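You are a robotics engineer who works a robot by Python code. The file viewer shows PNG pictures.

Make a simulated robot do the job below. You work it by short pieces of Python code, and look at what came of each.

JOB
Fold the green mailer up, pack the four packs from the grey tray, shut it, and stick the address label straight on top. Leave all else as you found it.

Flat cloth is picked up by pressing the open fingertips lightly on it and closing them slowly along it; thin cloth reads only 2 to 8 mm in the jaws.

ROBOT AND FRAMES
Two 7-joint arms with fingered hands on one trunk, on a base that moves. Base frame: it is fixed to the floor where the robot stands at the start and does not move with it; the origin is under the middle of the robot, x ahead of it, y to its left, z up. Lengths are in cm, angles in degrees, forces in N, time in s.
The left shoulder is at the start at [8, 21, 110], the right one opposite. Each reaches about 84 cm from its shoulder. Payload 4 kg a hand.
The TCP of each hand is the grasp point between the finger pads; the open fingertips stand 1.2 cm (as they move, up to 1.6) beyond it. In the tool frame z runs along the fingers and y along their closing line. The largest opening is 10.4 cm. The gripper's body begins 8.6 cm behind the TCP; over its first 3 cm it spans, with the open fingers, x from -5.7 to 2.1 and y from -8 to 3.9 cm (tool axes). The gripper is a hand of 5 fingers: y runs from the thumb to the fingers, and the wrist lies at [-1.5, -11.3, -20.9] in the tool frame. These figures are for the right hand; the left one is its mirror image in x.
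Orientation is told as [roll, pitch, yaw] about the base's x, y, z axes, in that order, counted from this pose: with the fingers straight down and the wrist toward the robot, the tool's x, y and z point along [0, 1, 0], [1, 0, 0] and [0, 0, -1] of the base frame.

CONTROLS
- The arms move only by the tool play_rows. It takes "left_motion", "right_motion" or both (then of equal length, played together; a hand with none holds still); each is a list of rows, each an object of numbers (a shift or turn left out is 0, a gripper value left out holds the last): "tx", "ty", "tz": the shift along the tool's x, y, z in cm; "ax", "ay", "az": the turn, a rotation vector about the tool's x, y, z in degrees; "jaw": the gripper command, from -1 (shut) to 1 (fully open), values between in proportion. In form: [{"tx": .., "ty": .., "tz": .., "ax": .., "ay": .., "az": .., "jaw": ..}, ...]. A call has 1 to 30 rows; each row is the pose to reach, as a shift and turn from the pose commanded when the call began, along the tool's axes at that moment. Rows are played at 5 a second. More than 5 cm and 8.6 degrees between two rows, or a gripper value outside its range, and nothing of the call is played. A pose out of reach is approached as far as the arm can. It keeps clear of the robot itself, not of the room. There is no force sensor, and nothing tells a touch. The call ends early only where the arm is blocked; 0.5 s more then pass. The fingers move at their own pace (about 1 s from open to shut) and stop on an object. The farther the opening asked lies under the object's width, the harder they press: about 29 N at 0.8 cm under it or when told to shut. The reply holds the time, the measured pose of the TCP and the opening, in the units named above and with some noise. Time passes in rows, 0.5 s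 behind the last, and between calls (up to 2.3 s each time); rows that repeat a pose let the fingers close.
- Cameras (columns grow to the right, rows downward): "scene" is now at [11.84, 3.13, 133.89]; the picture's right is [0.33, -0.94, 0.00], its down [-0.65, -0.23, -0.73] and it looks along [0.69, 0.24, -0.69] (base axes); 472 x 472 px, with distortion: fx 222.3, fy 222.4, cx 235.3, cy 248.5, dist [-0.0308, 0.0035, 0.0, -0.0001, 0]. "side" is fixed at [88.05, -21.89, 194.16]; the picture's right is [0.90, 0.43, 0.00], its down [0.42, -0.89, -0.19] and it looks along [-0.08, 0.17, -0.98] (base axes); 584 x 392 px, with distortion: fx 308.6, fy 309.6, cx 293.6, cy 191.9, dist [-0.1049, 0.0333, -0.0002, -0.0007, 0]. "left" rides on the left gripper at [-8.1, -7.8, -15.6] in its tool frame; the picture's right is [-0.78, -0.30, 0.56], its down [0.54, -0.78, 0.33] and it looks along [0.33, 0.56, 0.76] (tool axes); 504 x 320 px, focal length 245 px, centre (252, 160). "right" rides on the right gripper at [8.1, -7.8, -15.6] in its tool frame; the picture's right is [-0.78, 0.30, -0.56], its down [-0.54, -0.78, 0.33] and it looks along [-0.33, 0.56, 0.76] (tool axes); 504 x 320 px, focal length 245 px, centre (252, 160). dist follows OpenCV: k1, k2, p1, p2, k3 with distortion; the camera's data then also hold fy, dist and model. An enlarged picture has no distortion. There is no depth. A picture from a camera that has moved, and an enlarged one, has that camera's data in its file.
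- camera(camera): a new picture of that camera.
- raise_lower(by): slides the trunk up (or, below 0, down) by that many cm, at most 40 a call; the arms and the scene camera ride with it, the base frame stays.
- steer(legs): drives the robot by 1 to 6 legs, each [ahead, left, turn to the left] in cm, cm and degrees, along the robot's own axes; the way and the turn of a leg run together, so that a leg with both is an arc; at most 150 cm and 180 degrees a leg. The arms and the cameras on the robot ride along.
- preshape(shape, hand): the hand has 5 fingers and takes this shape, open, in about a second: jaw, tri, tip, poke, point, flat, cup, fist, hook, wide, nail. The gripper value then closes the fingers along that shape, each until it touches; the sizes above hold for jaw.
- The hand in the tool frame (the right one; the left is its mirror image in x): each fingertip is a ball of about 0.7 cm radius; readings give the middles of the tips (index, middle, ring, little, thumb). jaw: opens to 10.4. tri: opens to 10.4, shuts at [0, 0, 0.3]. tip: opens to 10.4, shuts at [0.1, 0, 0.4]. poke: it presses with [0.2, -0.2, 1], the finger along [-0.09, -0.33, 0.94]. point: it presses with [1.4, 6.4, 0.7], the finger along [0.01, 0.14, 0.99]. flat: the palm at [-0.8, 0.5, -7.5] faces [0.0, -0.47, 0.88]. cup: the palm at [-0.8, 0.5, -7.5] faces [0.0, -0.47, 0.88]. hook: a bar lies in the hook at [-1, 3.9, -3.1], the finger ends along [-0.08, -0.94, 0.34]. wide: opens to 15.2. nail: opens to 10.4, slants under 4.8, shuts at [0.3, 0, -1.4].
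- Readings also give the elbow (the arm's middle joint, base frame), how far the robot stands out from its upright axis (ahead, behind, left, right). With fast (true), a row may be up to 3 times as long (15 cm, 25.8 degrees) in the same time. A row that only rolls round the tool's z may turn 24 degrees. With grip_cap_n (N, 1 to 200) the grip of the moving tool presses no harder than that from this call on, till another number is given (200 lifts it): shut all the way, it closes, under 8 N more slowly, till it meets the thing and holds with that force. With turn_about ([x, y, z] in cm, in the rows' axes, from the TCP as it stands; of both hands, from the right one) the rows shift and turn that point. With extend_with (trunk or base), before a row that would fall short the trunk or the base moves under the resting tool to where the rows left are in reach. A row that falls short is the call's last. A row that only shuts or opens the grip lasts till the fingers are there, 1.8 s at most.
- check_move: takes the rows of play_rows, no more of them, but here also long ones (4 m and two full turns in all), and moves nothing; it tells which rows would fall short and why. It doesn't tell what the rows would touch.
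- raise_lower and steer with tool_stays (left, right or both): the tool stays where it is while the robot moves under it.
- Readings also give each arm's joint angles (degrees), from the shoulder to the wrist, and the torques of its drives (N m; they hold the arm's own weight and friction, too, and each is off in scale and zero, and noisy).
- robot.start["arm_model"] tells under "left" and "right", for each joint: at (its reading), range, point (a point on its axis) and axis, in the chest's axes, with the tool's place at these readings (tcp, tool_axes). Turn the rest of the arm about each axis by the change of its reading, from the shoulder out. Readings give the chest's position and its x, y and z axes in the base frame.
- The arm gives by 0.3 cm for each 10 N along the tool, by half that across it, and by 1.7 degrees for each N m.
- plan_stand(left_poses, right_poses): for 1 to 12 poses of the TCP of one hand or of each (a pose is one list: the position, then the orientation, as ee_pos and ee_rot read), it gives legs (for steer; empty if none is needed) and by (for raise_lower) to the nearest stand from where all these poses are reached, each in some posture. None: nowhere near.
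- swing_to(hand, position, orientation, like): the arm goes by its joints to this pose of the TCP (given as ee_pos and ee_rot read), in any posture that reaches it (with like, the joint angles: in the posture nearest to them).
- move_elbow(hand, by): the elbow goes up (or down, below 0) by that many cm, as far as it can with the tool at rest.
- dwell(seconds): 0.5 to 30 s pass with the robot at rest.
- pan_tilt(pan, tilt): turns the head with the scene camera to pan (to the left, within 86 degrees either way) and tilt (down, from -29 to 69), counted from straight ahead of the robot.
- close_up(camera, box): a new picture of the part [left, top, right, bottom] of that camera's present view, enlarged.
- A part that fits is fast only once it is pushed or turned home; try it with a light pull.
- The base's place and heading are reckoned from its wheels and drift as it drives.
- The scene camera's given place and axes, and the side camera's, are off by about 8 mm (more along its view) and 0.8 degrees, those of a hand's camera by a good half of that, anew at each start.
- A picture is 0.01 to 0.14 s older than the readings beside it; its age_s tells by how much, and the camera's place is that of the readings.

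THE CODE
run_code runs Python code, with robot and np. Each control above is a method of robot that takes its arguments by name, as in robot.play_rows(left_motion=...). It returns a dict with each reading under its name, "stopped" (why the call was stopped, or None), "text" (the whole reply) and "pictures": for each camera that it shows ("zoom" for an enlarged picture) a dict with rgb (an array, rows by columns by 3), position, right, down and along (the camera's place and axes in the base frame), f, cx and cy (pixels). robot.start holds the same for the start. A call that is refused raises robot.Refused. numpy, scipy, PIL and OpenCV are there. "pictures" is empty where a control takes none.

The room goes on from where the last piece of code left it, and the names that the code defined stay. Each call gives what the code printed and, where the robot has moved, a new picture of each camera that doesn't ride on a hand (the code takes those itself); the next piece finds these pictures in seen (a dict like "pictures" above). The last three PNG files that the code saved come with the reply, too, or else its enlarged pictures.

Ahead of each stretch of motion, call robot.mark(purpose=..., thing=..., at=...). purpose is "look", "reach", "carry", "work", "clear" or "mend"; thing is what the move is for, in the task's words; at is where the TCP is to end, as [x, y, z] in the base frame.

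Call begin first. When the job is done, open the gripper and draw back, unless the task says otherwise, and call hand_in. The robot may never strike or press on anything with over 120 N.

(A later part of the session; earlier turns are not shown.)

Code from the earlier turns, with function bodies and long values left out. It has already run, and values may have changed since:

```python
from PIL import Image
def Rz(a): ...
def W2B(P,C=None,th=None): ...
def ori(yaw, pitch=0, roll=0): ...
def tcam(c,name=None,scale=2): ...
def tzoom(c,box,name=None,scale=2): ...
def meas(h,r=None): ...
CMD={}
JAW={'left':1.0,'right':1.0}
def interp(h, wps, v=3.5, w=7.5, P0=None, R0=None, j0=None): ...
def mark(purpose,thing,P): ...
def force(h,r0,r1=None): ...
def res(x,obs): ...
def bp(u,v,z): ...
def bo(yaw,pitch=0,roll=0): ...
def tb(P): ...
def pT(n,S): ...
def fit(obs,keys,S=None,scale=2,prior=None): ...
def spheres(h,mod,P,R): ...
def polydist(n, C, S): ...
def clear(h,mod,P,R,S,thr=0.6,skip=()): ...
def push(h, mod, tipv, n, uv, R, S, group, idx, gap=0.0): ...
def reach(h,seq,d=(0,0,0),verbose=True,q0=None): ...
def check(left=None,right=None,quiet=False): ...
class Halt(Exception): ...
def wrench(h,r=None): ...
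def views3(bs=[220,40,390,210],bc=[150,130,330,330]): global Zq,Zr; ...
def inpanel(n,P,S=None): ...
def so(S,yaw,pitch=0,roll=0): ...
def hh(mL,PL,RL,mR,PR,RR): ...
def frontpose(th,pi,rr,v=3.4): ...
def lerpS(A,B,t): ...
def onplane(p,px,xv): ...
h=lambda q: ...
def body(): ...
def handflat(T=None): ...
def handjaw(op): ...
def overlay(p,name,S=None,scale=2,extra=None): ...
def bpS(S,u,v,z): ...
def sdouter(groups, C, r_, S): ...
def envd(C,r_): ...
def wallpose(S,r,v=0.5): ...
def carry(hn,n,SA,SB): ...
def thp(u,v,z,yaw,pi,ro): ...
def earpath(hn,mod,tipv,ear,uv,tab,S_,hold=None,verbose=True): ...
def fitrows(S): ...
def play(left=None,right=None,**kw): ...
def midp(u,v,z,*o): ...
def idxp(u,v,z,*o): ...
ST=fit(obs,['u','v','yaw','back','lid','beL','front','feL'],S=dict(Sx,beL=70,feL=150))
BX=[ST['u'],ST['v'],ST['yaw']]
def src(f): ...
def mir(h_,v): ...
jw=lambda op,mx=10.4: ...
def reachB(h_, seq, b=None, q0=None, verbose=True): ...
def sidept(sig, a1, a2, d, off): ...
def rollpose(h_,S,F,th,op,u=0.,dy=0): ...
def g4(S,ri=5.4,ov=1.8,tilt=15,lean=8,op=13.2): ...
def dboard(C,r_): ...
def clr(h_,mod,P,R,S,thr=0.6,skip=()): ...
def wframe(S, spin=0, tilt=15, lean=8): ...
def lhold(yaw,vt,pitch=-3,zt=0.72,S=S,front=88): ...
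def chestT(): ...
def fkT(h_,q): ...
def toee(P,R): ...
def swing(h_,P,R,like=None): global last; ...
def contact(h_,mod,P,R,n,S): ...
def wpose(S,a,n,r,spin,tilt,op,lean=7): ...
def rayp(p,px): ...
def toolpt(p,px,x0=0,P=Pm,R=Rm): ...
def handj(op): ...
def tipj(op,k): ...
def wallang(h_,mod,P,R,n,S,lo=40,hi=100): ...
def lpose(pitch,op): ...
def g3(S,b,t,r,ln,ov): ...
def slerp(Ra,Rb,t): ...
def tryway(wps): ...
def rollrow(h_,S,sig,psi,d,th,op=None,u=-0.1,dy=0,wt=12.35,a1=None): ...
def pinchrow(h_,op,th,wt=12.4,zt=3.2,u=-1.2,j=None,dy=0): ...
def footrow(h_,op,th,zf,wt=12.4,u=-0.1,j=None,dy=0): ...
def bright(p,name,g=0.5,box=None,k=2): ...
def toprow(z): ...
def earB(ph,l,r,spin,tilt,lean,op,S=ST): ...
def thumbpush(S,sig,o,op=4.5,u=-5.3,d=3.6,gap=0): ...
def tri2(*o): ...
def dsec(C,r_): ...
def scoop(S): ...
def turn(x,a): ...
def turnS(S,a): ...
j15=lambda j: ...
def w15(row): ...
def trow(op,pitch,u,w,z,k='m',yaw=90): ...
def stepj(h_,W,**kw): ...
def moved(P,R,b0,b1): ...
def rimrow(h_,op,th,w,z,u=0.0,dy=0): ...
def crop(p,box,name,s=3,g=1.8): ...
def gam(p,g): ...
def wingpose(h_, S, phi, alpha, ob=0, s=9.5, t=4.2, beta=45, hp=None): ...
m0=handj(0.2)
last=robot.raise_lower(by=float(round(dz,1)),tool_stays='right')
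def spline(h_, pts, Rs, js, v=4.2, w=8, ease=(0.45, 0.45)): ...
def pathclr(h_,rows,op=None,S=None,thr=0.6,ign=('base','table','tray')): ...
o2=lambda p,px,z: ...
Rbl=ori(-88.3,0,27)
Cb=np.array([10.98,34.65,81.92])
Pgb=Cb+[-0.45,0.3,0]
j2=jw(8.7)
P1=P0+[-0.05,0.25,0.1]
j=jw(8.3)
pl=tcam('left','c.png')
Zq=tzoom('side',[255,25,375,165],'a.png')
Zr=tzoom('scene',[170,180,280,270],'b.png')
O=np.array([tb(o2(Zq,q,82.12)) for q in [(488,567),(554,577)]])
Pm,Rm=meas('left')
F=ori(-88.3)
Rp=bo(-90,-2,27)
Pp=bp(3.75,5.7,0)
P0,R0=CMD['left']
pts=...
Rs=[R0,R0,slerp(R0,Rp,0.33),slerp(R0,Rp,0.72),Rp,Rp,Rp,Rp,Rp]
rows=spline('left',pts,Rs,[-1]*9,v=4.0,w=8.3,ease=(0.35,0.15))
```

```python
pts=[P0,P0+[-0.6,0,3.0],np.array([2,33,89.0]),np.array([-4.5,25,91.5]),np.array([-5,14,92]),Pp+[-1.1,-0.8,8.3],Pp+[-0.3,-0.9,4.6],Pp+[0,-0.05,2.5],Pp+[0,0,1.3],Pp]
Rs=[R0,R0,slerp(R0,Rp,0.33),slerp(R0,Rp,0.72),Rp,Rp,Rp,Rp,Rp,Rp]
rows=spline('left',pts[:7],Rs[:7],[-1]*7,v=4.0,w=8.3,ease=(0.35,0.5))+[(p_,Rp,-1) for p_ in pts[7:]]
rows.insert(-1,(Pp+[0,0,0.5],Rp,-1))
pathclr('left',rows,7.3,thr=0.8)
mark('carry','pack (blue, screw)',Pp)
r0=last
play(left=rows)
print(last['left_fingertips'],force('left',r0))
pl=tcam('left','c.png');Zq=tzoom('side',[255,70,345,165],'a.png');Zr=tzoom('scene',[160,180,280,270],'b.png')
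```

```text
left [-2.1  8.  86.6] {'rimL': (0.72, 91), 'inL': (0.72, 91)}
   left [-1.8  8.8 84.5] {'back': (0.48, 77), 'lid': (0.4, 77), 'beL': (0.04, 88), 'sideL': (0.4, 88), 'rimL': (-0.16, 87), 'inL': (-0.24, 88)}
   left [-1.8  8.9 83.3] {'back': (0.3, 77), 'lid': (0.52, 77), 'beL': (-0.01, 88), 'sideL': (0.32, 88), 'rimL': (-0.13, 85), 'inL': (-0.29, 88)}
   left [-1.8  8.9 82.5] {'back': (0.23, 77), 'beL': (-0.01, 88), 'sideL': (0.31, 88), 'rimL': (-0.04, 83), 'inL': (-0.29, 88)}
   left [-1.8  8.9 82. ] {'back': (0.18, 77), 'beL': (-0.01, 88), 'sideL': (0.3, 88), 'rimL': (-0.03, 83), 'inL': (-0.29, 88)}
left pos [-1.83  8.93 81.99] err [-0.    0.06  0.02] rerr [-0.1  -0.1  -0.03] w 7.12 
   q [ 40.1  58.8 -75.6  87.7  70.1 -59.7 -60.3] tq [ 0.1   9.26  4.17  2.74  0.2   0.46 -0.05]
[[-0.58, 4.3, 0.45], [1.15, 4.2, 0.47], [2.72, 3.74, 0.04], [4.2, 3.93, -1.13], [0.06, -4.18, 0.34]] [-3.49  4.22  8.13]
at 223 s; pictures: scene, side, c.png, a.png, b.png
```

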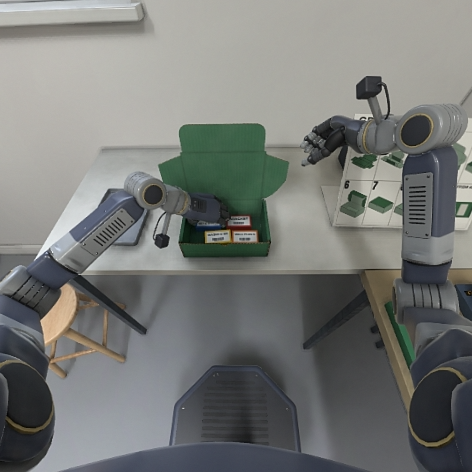

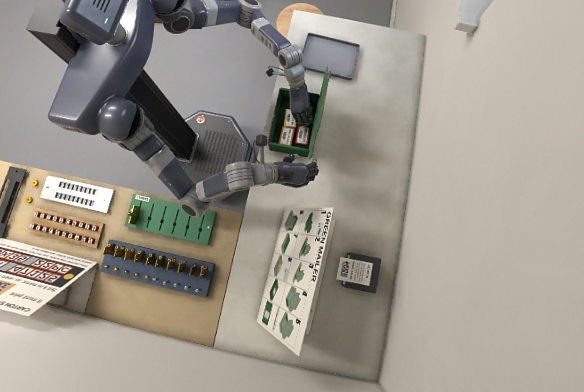

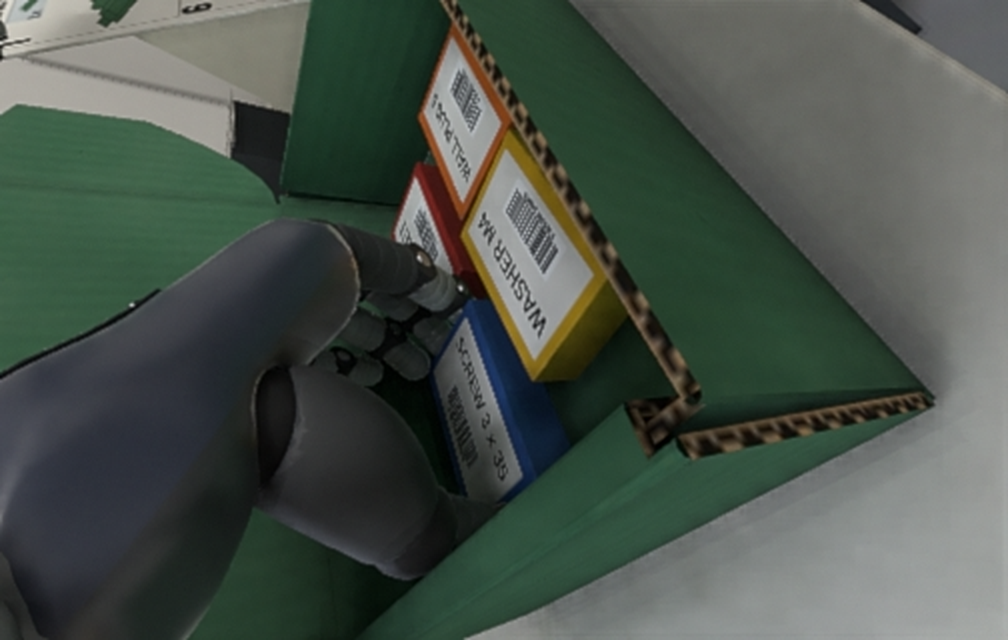

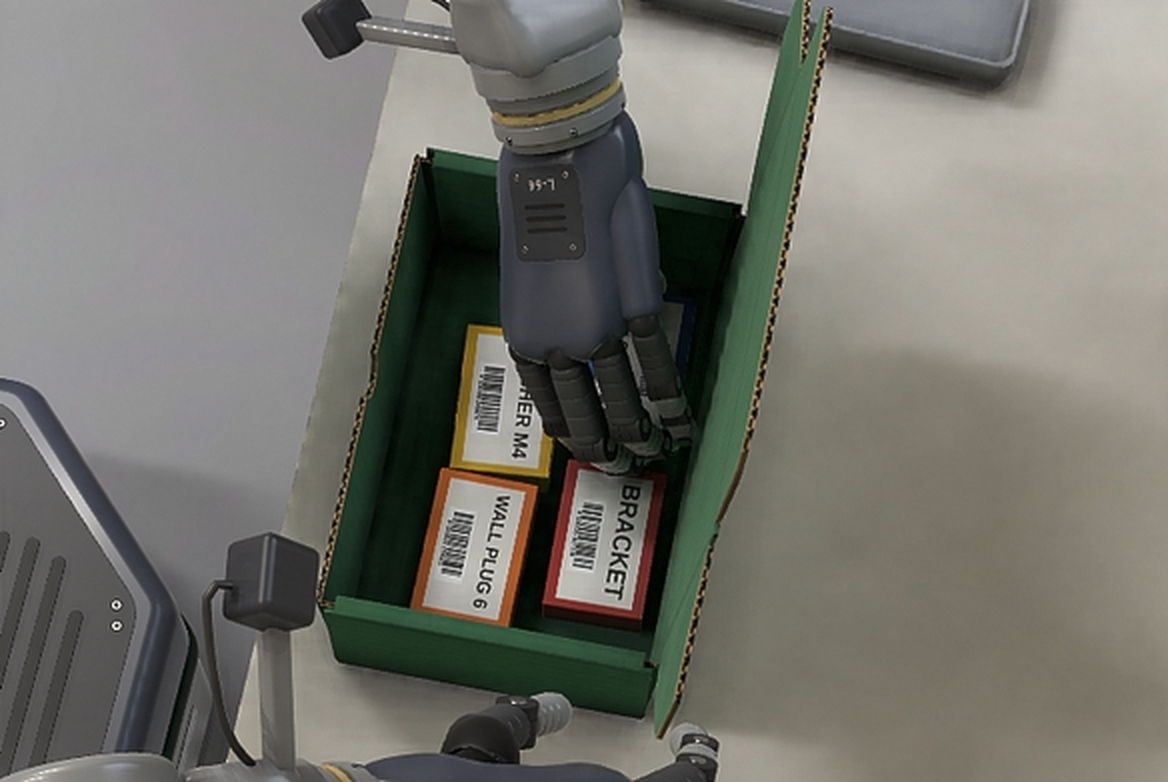

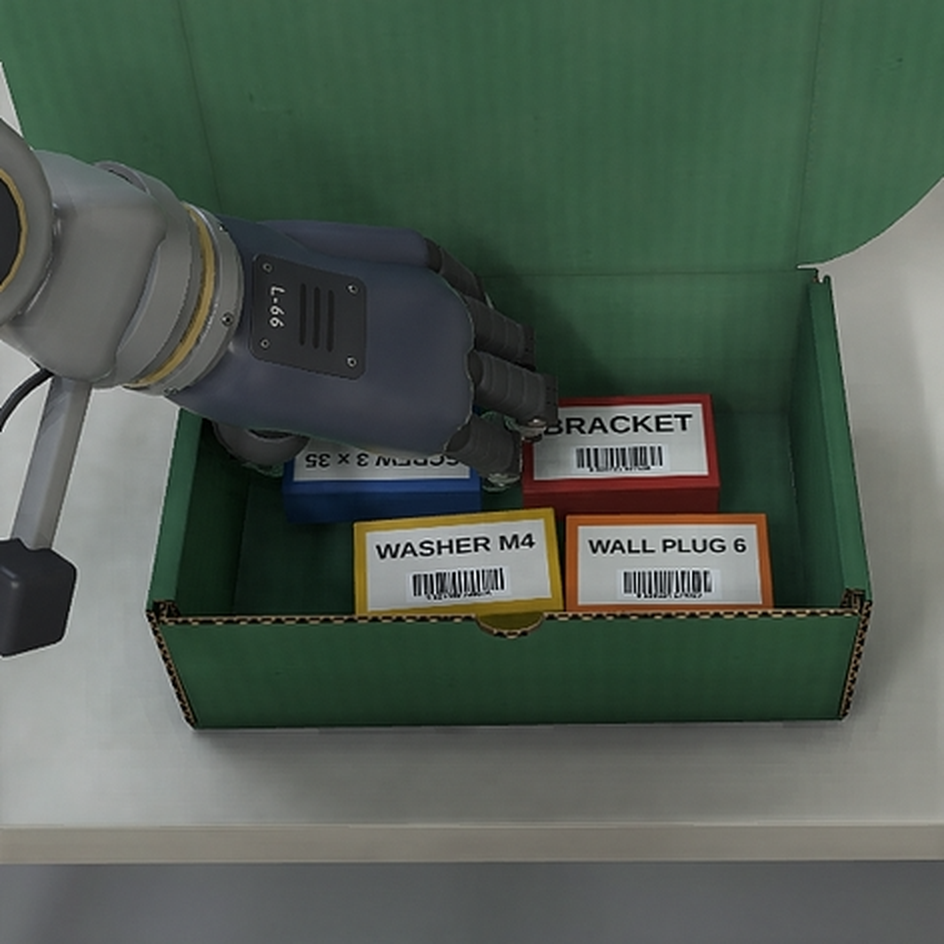

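```python
BE=62;SW,TW=9.6,3.9
def wp(h_,ph,al,ob,S=None): return wingpose(h_,ST if S is None else S,ph,al,ob,s=SW,t=TW,beta=BE)
K=[(0,95,-15),(15,95,-9),(30,95,-3),(45,94,3),(60,92,10),(76,90,17),(93,87,24),(93,78,24),(93,70,24),(93,62,24),(93,55,24),(93,49,24)]
SQ={h_:[wp(h_,*k) for k in K] for h_ in ('left','right')}
for h_ in SQ: reachB(h_,SQ[h_])
for a,b in zip(SQ['left'],SQ['right']): print('   ',b[0].round(1),hh(m0,a[0],a[1],m0,b[0],b[1]),clr('right',m0,b[0],b[1],b[2],0.8))
P0,R0=CMD['left'];j=jw(7.9)
PLw,RLw,_=SQ['left'][0];PLpre=PLw-5.2*RLw[:,2]
PRw,RRw,_=SQ['right'][0];PRpre=PRw-5.2*RRw[:,2]
P1=P0+[-0.05,-0.05,0.1]
pts=[P1,P1+[-0.3,-0.2,2.2],P1+[-1.4,-0.6,7.2],np.array([-6,13,94]),np.array([-4,20,100.5]),np.array([0.5,21.5,102.8]),PLpre]
Rs=[R0,R0,R0,slerp(R0,RLw,0.33),slerp(R0,RLw,0.7),RLw,RLw]
rl=[(P1,R0,j),(P1,R0,j)]+spline('left',pts,Rs,[j,j,j,jw(6),jw(3.4),jw(3.4),jw(3.4)],v=4.2,w=8.3,ease=(0.3,0.3));print(len(rl),PLpre,PRpre)
pathclr('left',rl[3:],thr=1.8)
rr=[(CMD['right'][0],CMD['right'][1],JAW['right'])]*(len(rl)-4)+stepj('right',[(PRpre,RRw,jw(3.4,15.2),4)])
pathclr('right',rr[-4:],thr=1.8)
print(check(left=rl,right=rr))
```

```text
left err [0. 0. 0. 0. 0. 0. 0. 0. 0. 0. 0. 0.] q0 [ 39.  56. -45.  94.  44. -77.  40.] qN [  44.   51. -103.  121.  -20.  -98.  169.]
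right err [0. 0. 0. 0. 0. 0. 0. 0. 0. 0. 0. 0.] q0 [ 28.  55. -39.  92.  38. -78.  41.] qN [  32.   50.  -98.  117.  -19. -101.  169.]
    [  3.5 -11.2  97. ] 22.67 {'wingR': (-0.05, 93)}
    [  2.5 -11.1  97.1] 17.98 {'wingR': (-0.03, 93)}
    [  1.5 -10.7  97.2] 14.56 {'wingR': (-0.03, 93)}
    [  0.5 -10.1  97.3] 12.54 {'wingR': (-0.03, 93)}
    [-0.5 -9.3 97.2] 12.42 {'wingR': (-0.05, 93)}
    [-1.3 -8.3 97.1] 10.18 {'wingR': (-0.08, 93)}
    [-1.9 -7.2 96.8] 6.12 {'wingR': (-0.13, 93)}
    [-3.4 -7.2 96. ] 6.12 {'wingR': (-0.13, 93)}
    [-4.6 -7.2 95.1] 6.12 {'wingR': (-0.13, 93)}
    [-5.6 -7.2 94. ] 6.12 {'wingR': (-0.13, 93)}
    [-6.4 -7.2 92.9] 6.12 {'wingR': (-0.13, 93)}
    [-6.9 -7.2 92. ] 6.12 {'feR': (0.41, 77), 'wingR': (-0.13, 93), 'sideR': (0.09, 77), 'rimR': (0.09, 77), 'inR': (0.37, 77)}
19 [  2.01  20.05 101.58] [  2.56 -13.58 101.58]
   left [-2.8  8.3 87.6] {'lid': (1.71, 77), 'beL': (0.6, 93), 'sideL': (0.81, 93), 'rimL': (0.17, 93), 'inL': (0.17, 93)}
True
at 223 s; pictures: scene, side
```

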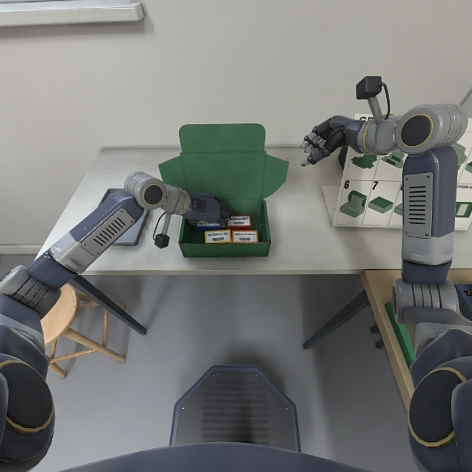

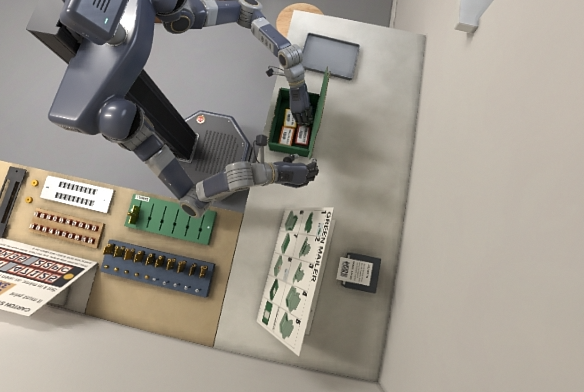

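```python
mark('reach','green mailer lid wings',PLw)
play(left=rl,right=rr)
Zq=tzoom('side',[250,55,360,175],'a.png');Zr=tzoom('scene',[130,100,320,280],'b.png')
pl=tcam('left');pr=tcam('right')
im=Image.new('RGB',(1008,1280));im.paste(Image.fromarray(gam(pl,0.7)['rgb']).resize((1008,640)),(0,0));im.paste(Image.fromarray(gam(pr,0.7)['rgb']).resize((1008,640)),(0,640));im.save('c.png')
```

```text
left pos [  1.85  20.11 101.48] err [-0.17  0.05 -0.1 ] rerr [ 0.29  0.09 -0.04] w 3.54 
   q [ 47.9  69.1 -52.3  95.1  57.4 -75.5  46.2] tq [ 0.61 11.34  4.97  2.52 -0.32  1.1  -0.08]
right pos [  2.46 -13.67 101.71] err [-0.09 -0.09  0.13] rerr [-0.2  -0.03 -0.2 ] w 3.57 
   q [ 31.2  61.  -36.9  93.8  44.  -84.7  41.2] tq [ 0.6  11.69  3.49  3.66  0.03  1.05 -0.08]
at 228 s; pictures: scene, side, a.png, b.png, c.png
```

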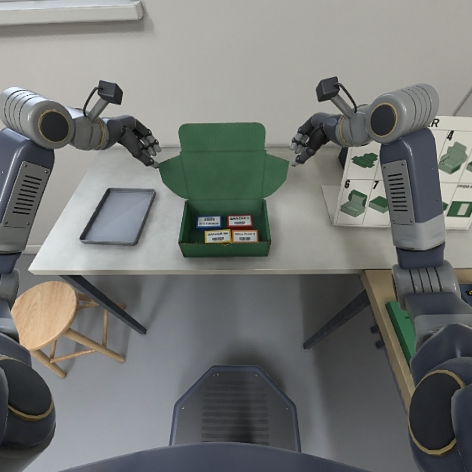

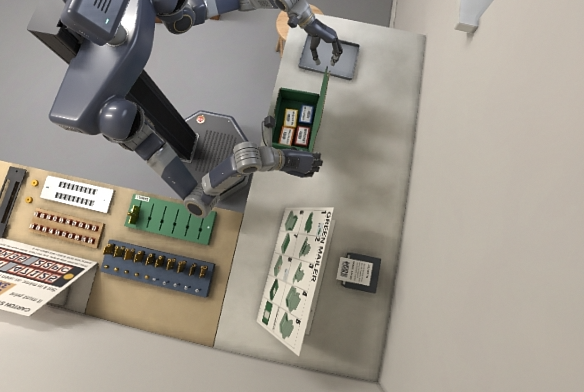

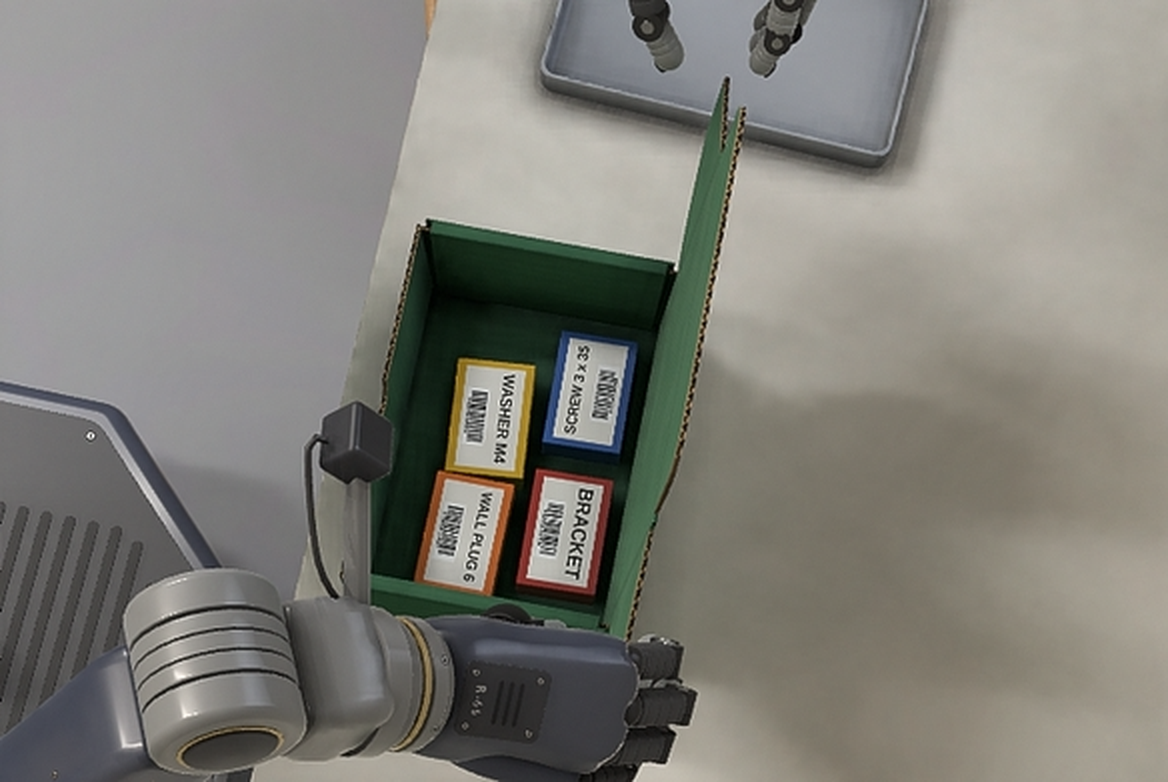

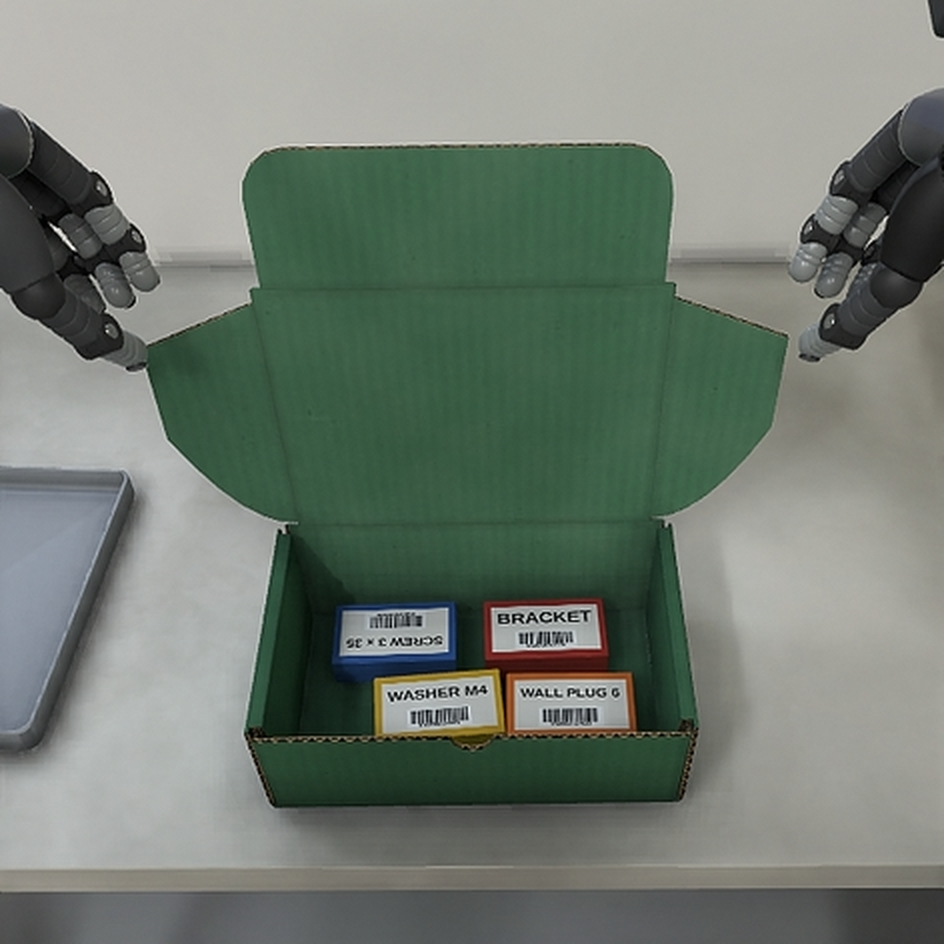

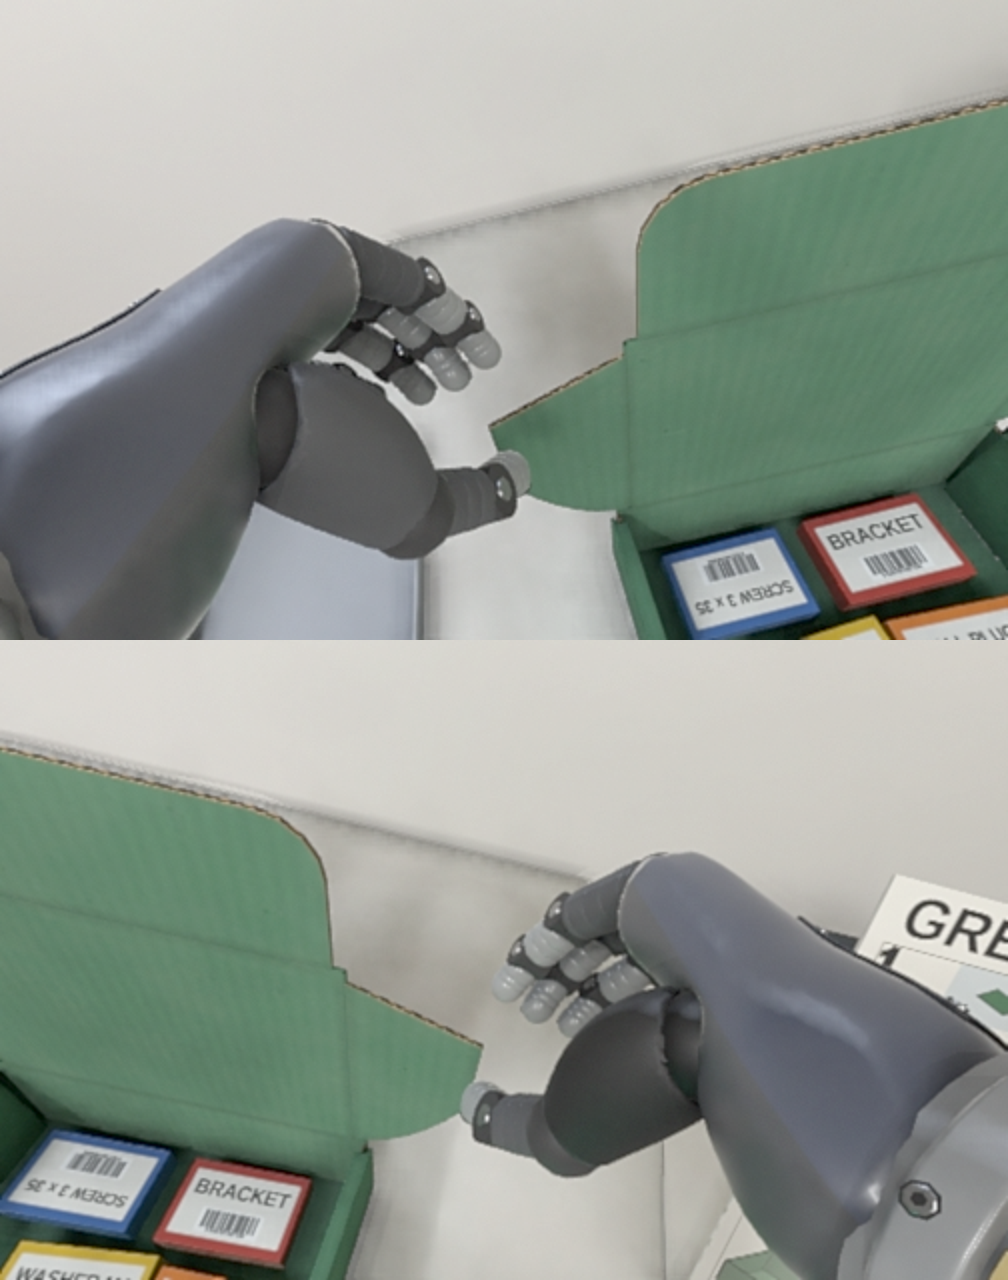

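```python
obs=[(Zr,(248,739),'front',(-14.45,11.2)),(Zr,(693,733),'front',(-14.45,-11.2)),(Zr,(251,289),'lid',(28.65,10.4)),(Zr,(676,283),'lid',(28.65,-10.4)),(Zr,(680,799),'base',(-7.4,-11.45)),(Zr,(272,806),'base',(-7.4,11.45)),(Zr,(146,346),'wingL',(25.8,16.5)),(Zr,(788,336),'wingR',(25.8,-16.5)),
(Zq,(421,228),'front',(-14.45,11.2)),(Zq,(727,76),'wingL',(25.8,16.5)),(pl,(488,427),'wingL',(25.8,16.5)),(pl,(623,342),'lid',(28.65,10.4)),(pr,(483,1045-640),'wingR',(25.8,-16.5)),(pr,(347,970-640),'lid',(28.65,-10.4))]
S1=fit(obs,['u','v','yaw','front','back'],ST);ST.update(S1);BX[:]=[ST['u'],ST['v'],ST['yaw']];A=Rz(np.radians(BX[2]))
Z3=tzoom('side',[272,88,332,128]);bright(Z3,'a.png',0.55)
Z1=tzoom('scene',[185,185,275,265]);bright(Z1,'b.png',0.6)
```

```text
{'u': -5.48, 'v': 3.25, 'yaw': 1.05, 'front': 86.83, 'back': 84.62} res [ 4.7 -0.3 -3.6 -1.1  1.6  1.2 -3.8  1.7 -1.9  0.8  3.2  0.2 -1.1 -0.  -3.3  1.3 -1.9 -3.6  7.6  4.5  6.7 -2.1  3.5  7.9 -2.4 -2.  -1.5 -1.7]
at 228 s; pictures: a.png, b.png
```

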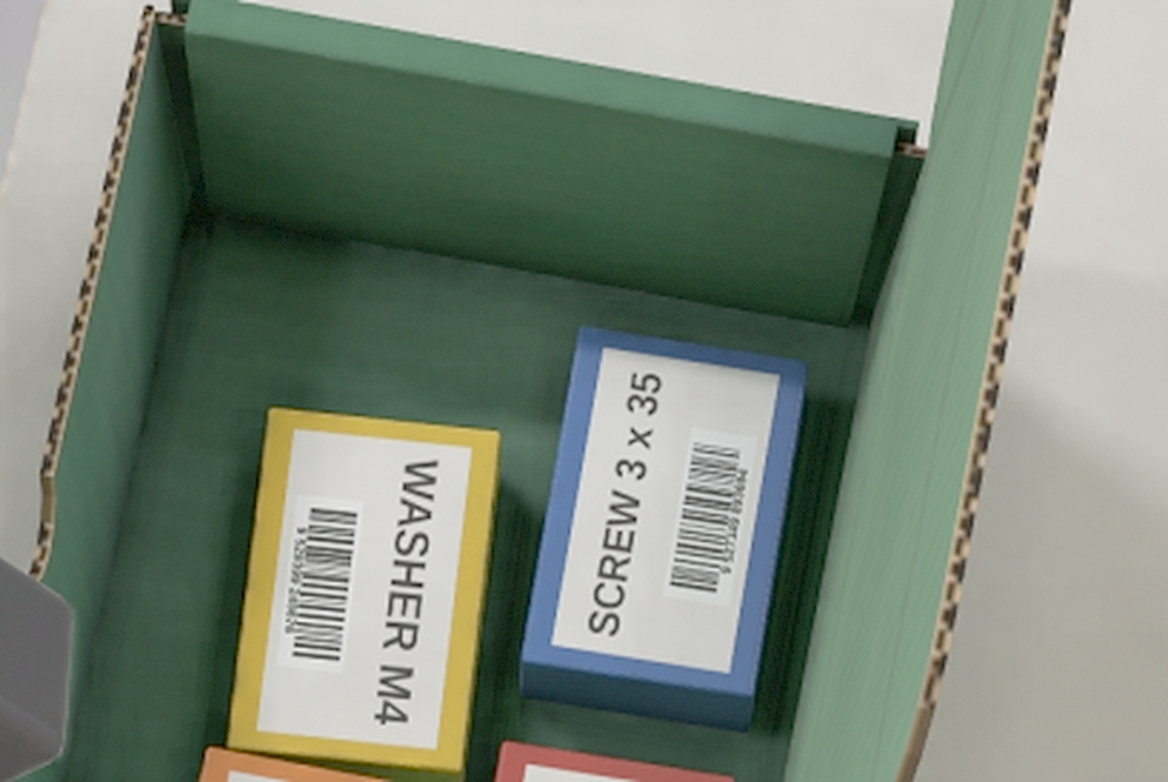

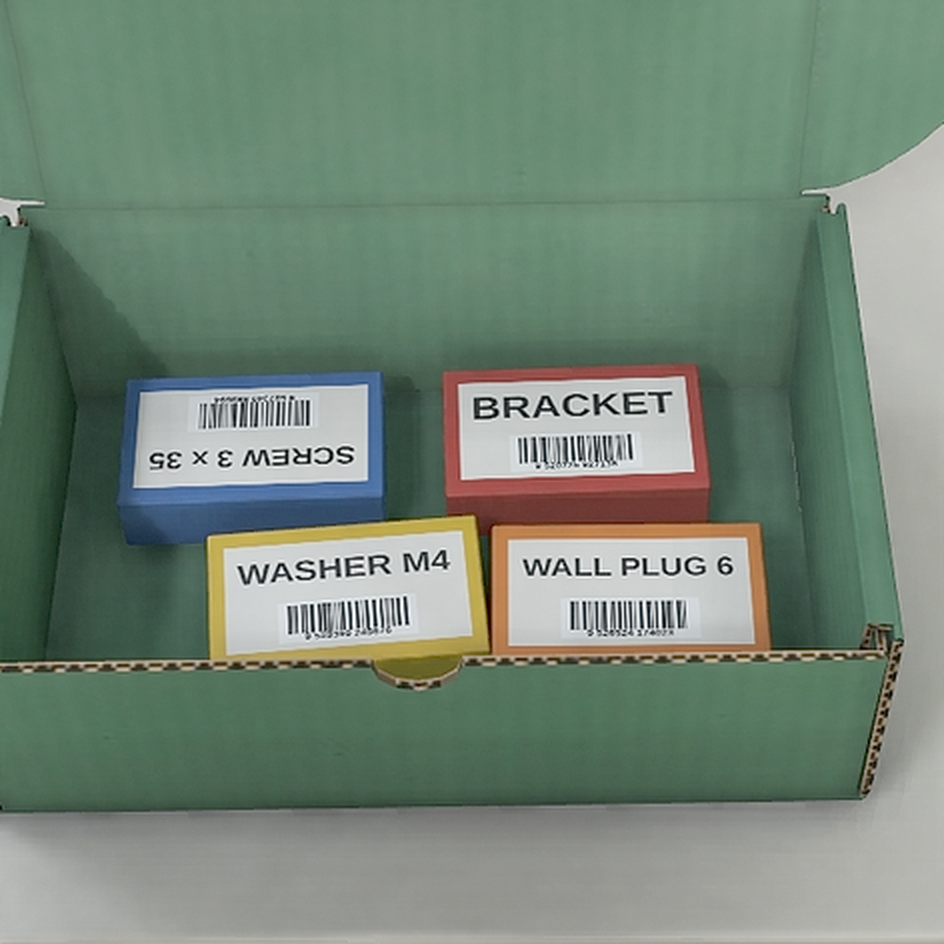

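```python
for p_,q,z in [(Z3,(850,323),80.35),(Z3,(208,215),80.35),(Z3,(890,157),87.35),(Z3,(186,36),87.35),(Z3,(917,122),87.35),(Z1,(77,400),80.35),(Z1,(48,650),80.35),(Z1,(797,392),80.35),(Z1,(828,620),80.35),(Z1,(820,220),87.35),(Z1,(867,624),87.35),(Z1,(844,207),87.35),(Z1,(903,640),87.35),(Z1,(28,228),87.35)]: print(q,tb(o2(p_,q,z)).round(2))
K=[(0,95.4,-15),(10,95,-11),(22,95,-6),(35,95,-1),(48,94,4),(60,92,10),(72,90,15),(83,88,20),(92,86,24),(92,78,24),(92,70,24),(92,62,24),(92,56,24),(92,51,24)]
SQ={h_:[wp(h_,*k) for k in K] for h_ in ('left','right')}
RW={h_:interp(h_,[(s[0],s[1],-1) for s in SQ[h_]],w=8.3) for h_ in SQ}
print(len(RW['left']),len(RW['right']),check(**RW))
```

```text
(850, 323) [ 6.91 10.68  0.05]
(208, 215) [-6.73 10.54  0.05]
(890, 157) [ 7.2  10.7   7.05]
(186, 36) [-6.93 10.62  7.05]
(917, 122) [ 7.59 11.54  7.05]
(77, 400) [ 7.05 10.62  0.05]
(48, 650) [-2.27 10.54  0.05]
(797, 392) [  6.93 -10.98   0.05]
(828, 620) [ -1.65 -11.14   0.05]
(820, 220) [  6.85 -10.97   7.05]
(867, 624) [ -7.08 -10.88   7.05]
(844, 207) [  7.35 -11.68   7.05]
(903, 640) [ -7.57 -11.7    7.05]
(28, 228) [ 6.99 10.82  7.05]
22 22 True
at 228 s; pictures: scene, side
```

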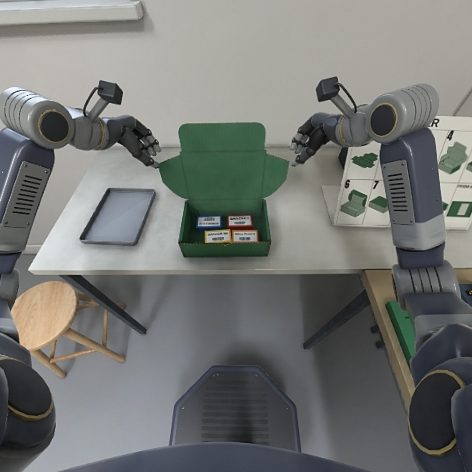

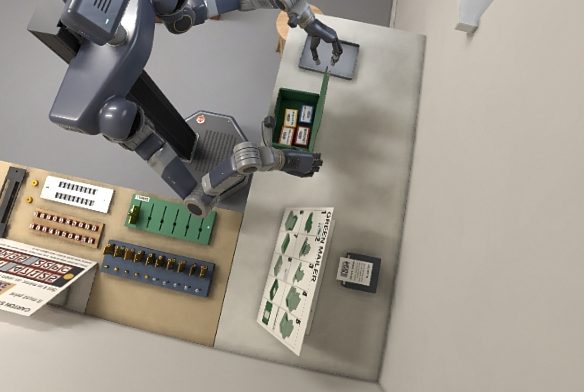

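```python
W={}
for h_ in ('left','right'):
    P,R,_=SQ[h_][0];jj=JAW[h_];j1=jw(1.6,10.4 if h_=='left' else 15.2)
    P=P+np.array([0.1,0,0])
    nin=pT('lid',ST)[0][:,2]
    Pa=P-2.8*R[:,2];Pa=Pa-nin*((Pa-P)@nin)*0.8
    W[h_]=[(Pa,R,jj),(P*0.7+Pa*0.3,R,jj),(P,R,jj),(P,R,-1),(P,R,-1)]
    pathclr(h_,W[h_][:3],thr=1.0)
mark('reach','green mailer lid wings',W['left'][-1][0])
play(**W,grip_cap_n=8)
print(last['left_fingertips'],last['right_fingertips'])
Zq=tzoom('side',[250,55,360,175],'a.png');Zr=tzoom('scene',[130,100,320,280],'b.png')
```

```text
left pos [ 3.1  17.89 96.78] err [-0.1   0.02 -0.25] rerr [ 0.38 -0.2  -0.14] w 0.0 
   q [ 45.5  63.3 -56.2  94.4  50.8 -70.7  46.8] tq [ 0.42 11.64  5.36  3.27 -0.29  1.13 -0.03]
right pos [  3.78 -11.03  96.83] err [ 0.05  0.02 -0.2 ] rerr [-0.13  0.17 -0.12] w 0.03 
   q [ 28.3  55.4 -40.   91.8  38.7 -78.7  41.5] tq [ 0.44 12.51  3.44  4.19 -0.04  1.22 -0.08]
[[-0.74, 0.32, 0.35], [1.16, 0.3, 0.38], [2.72, 0.24, 0.02], [4.33, 0.23, -1.24], [-0.08, -1.08, 0.27]] [[0.61, 0.39, 0.41], [-1.15, 0.6, 0.41], [-2.77, -0.01, 0.16], [-4.31, 0.19, -1.2], [0.08, -0.91, 0.22]]
at 231 s; pictures: scene, side, a.png, b.png
```

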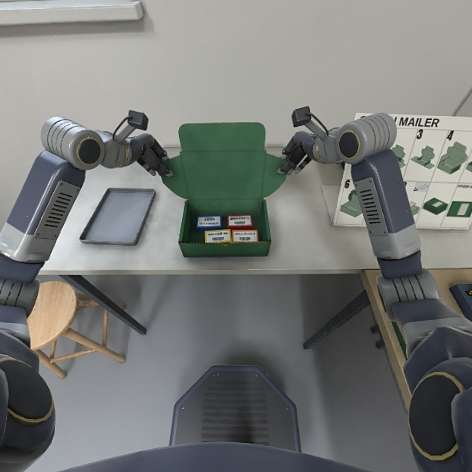

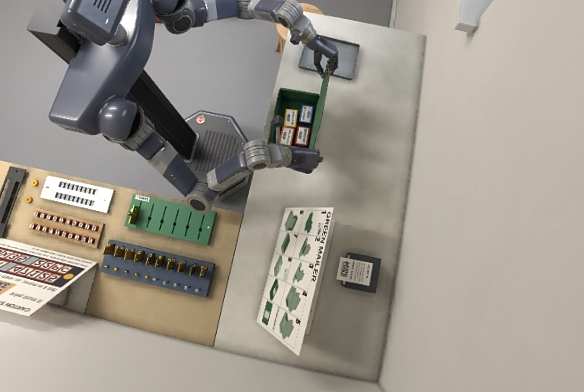

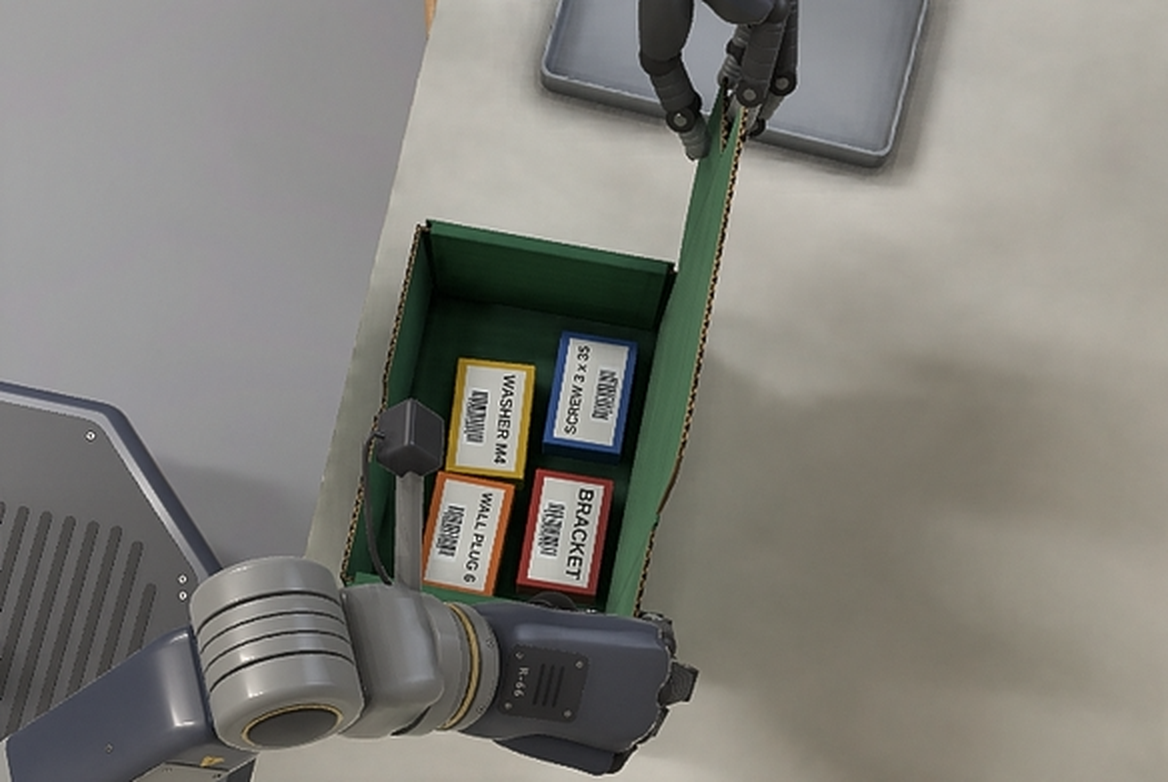

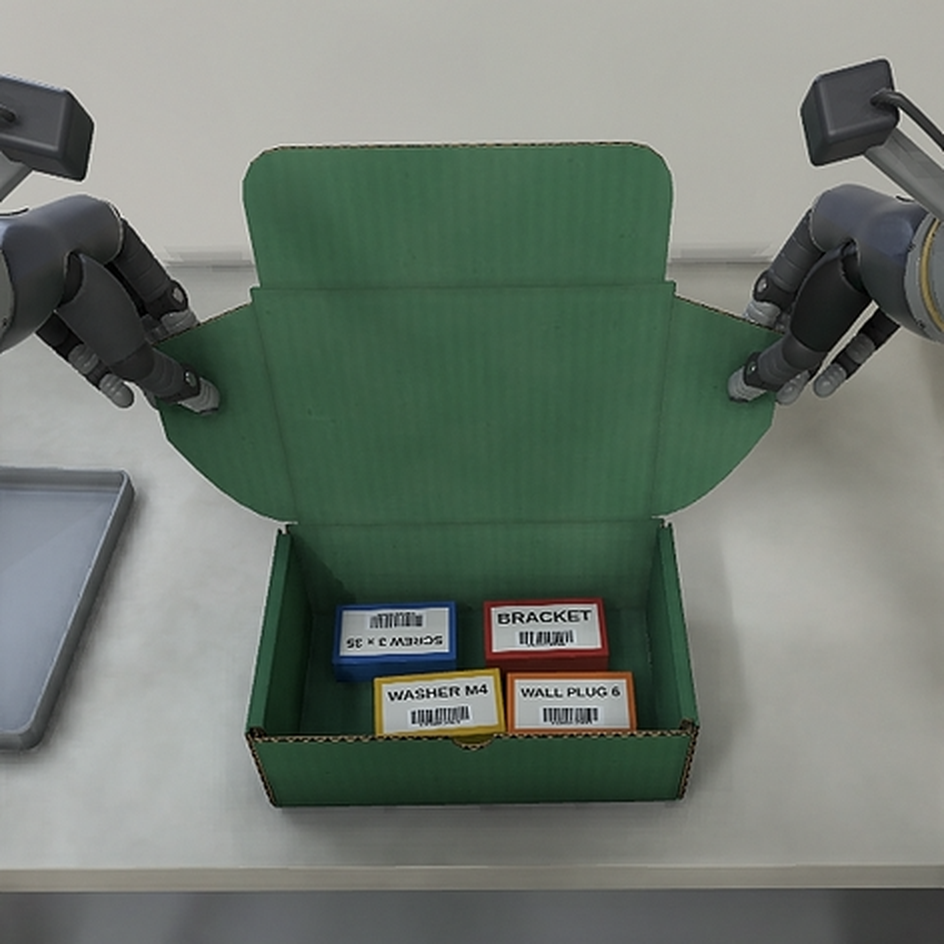

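```python
K=[(10,95,-11),(22,95,-6),(35,95,-1),(48,94,4),(60,92,10),(72,90,15),(82,88,20),(90,85,24)]
SQ={h_:[wp(h_,*k) for k in K] for h_ in ('left','right')}
RW={h_:interp(h_,[(s[0],s[1],-1) for s in SQ[h_]],w=8.4) for h_ in SQ}
print(len(RW['left']),len(RW['right']))
mark('work','green mailer lid wings',RW['left'][-1][0])
play(**RW)
print(last['left_fingertips'],last['right_fingertips'],W2B(last['left_elbow']),W2B(last['right_elbow']))
Zq=tzoom('side',[240,55,350,175],'a.png');Zr=tzoom('scene',[130,100,320,280],'b.png')
pl=tcam('left');pr=tcam('right')
def both(name='c.png',g=0.7):
    im=Image.new('RGB',(1008,1280));im.paste(Image.fromarray(gam(pl,g)['rgb']).resize((1008,640)),(0,0));im.paste(Image.fromarray(gam(pr,g)['rgb']).resize((1008,640)),(0,640));im.save(name)
both()
```

```text
15 15
left pos [-2.79 14.27 96.63] err [-0.23  0.42 -0.03] rerr [ 1.22 -0.26  0.38] w 0.02 
   q [  27.9   73.5  -64.8  102.1   37.6 -113.8  145. ] tq [-3.06 10.25  4.07  2.9   0.38  1.42  0.02]
right pos [-2.24 -7.52 96.69] err [-0.06 -0.29  0.03] rerr [-0.89  0.07 -0.17] w 0.05 
   q [  17.    70.2  -59.5   97.1   30.8 -116.1  141.9] tq [-1.77 11.35  3.78  2.22  0.06  1.22  0.05]
[[-0.73, 0.38, 0.45], [1.11, 0.36, 0.4], [2.72, 0.24, 0.02], [4.33, 0.23, -1.24], [-0.02, -1.18, 0.32]] [[0.61, 0.39, 0.41], [-1.05, 0.47, 0.42], [-2.9, 0.22, 0.11], [-4.31, 0.19, -1.2], [0.04, -1.21, 0.3]] [-25.53  36.77 101.54] [-24.17 -29.88  99.62]
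at 235 s; pictures: scene, side, a.png, b.png, c.png
```

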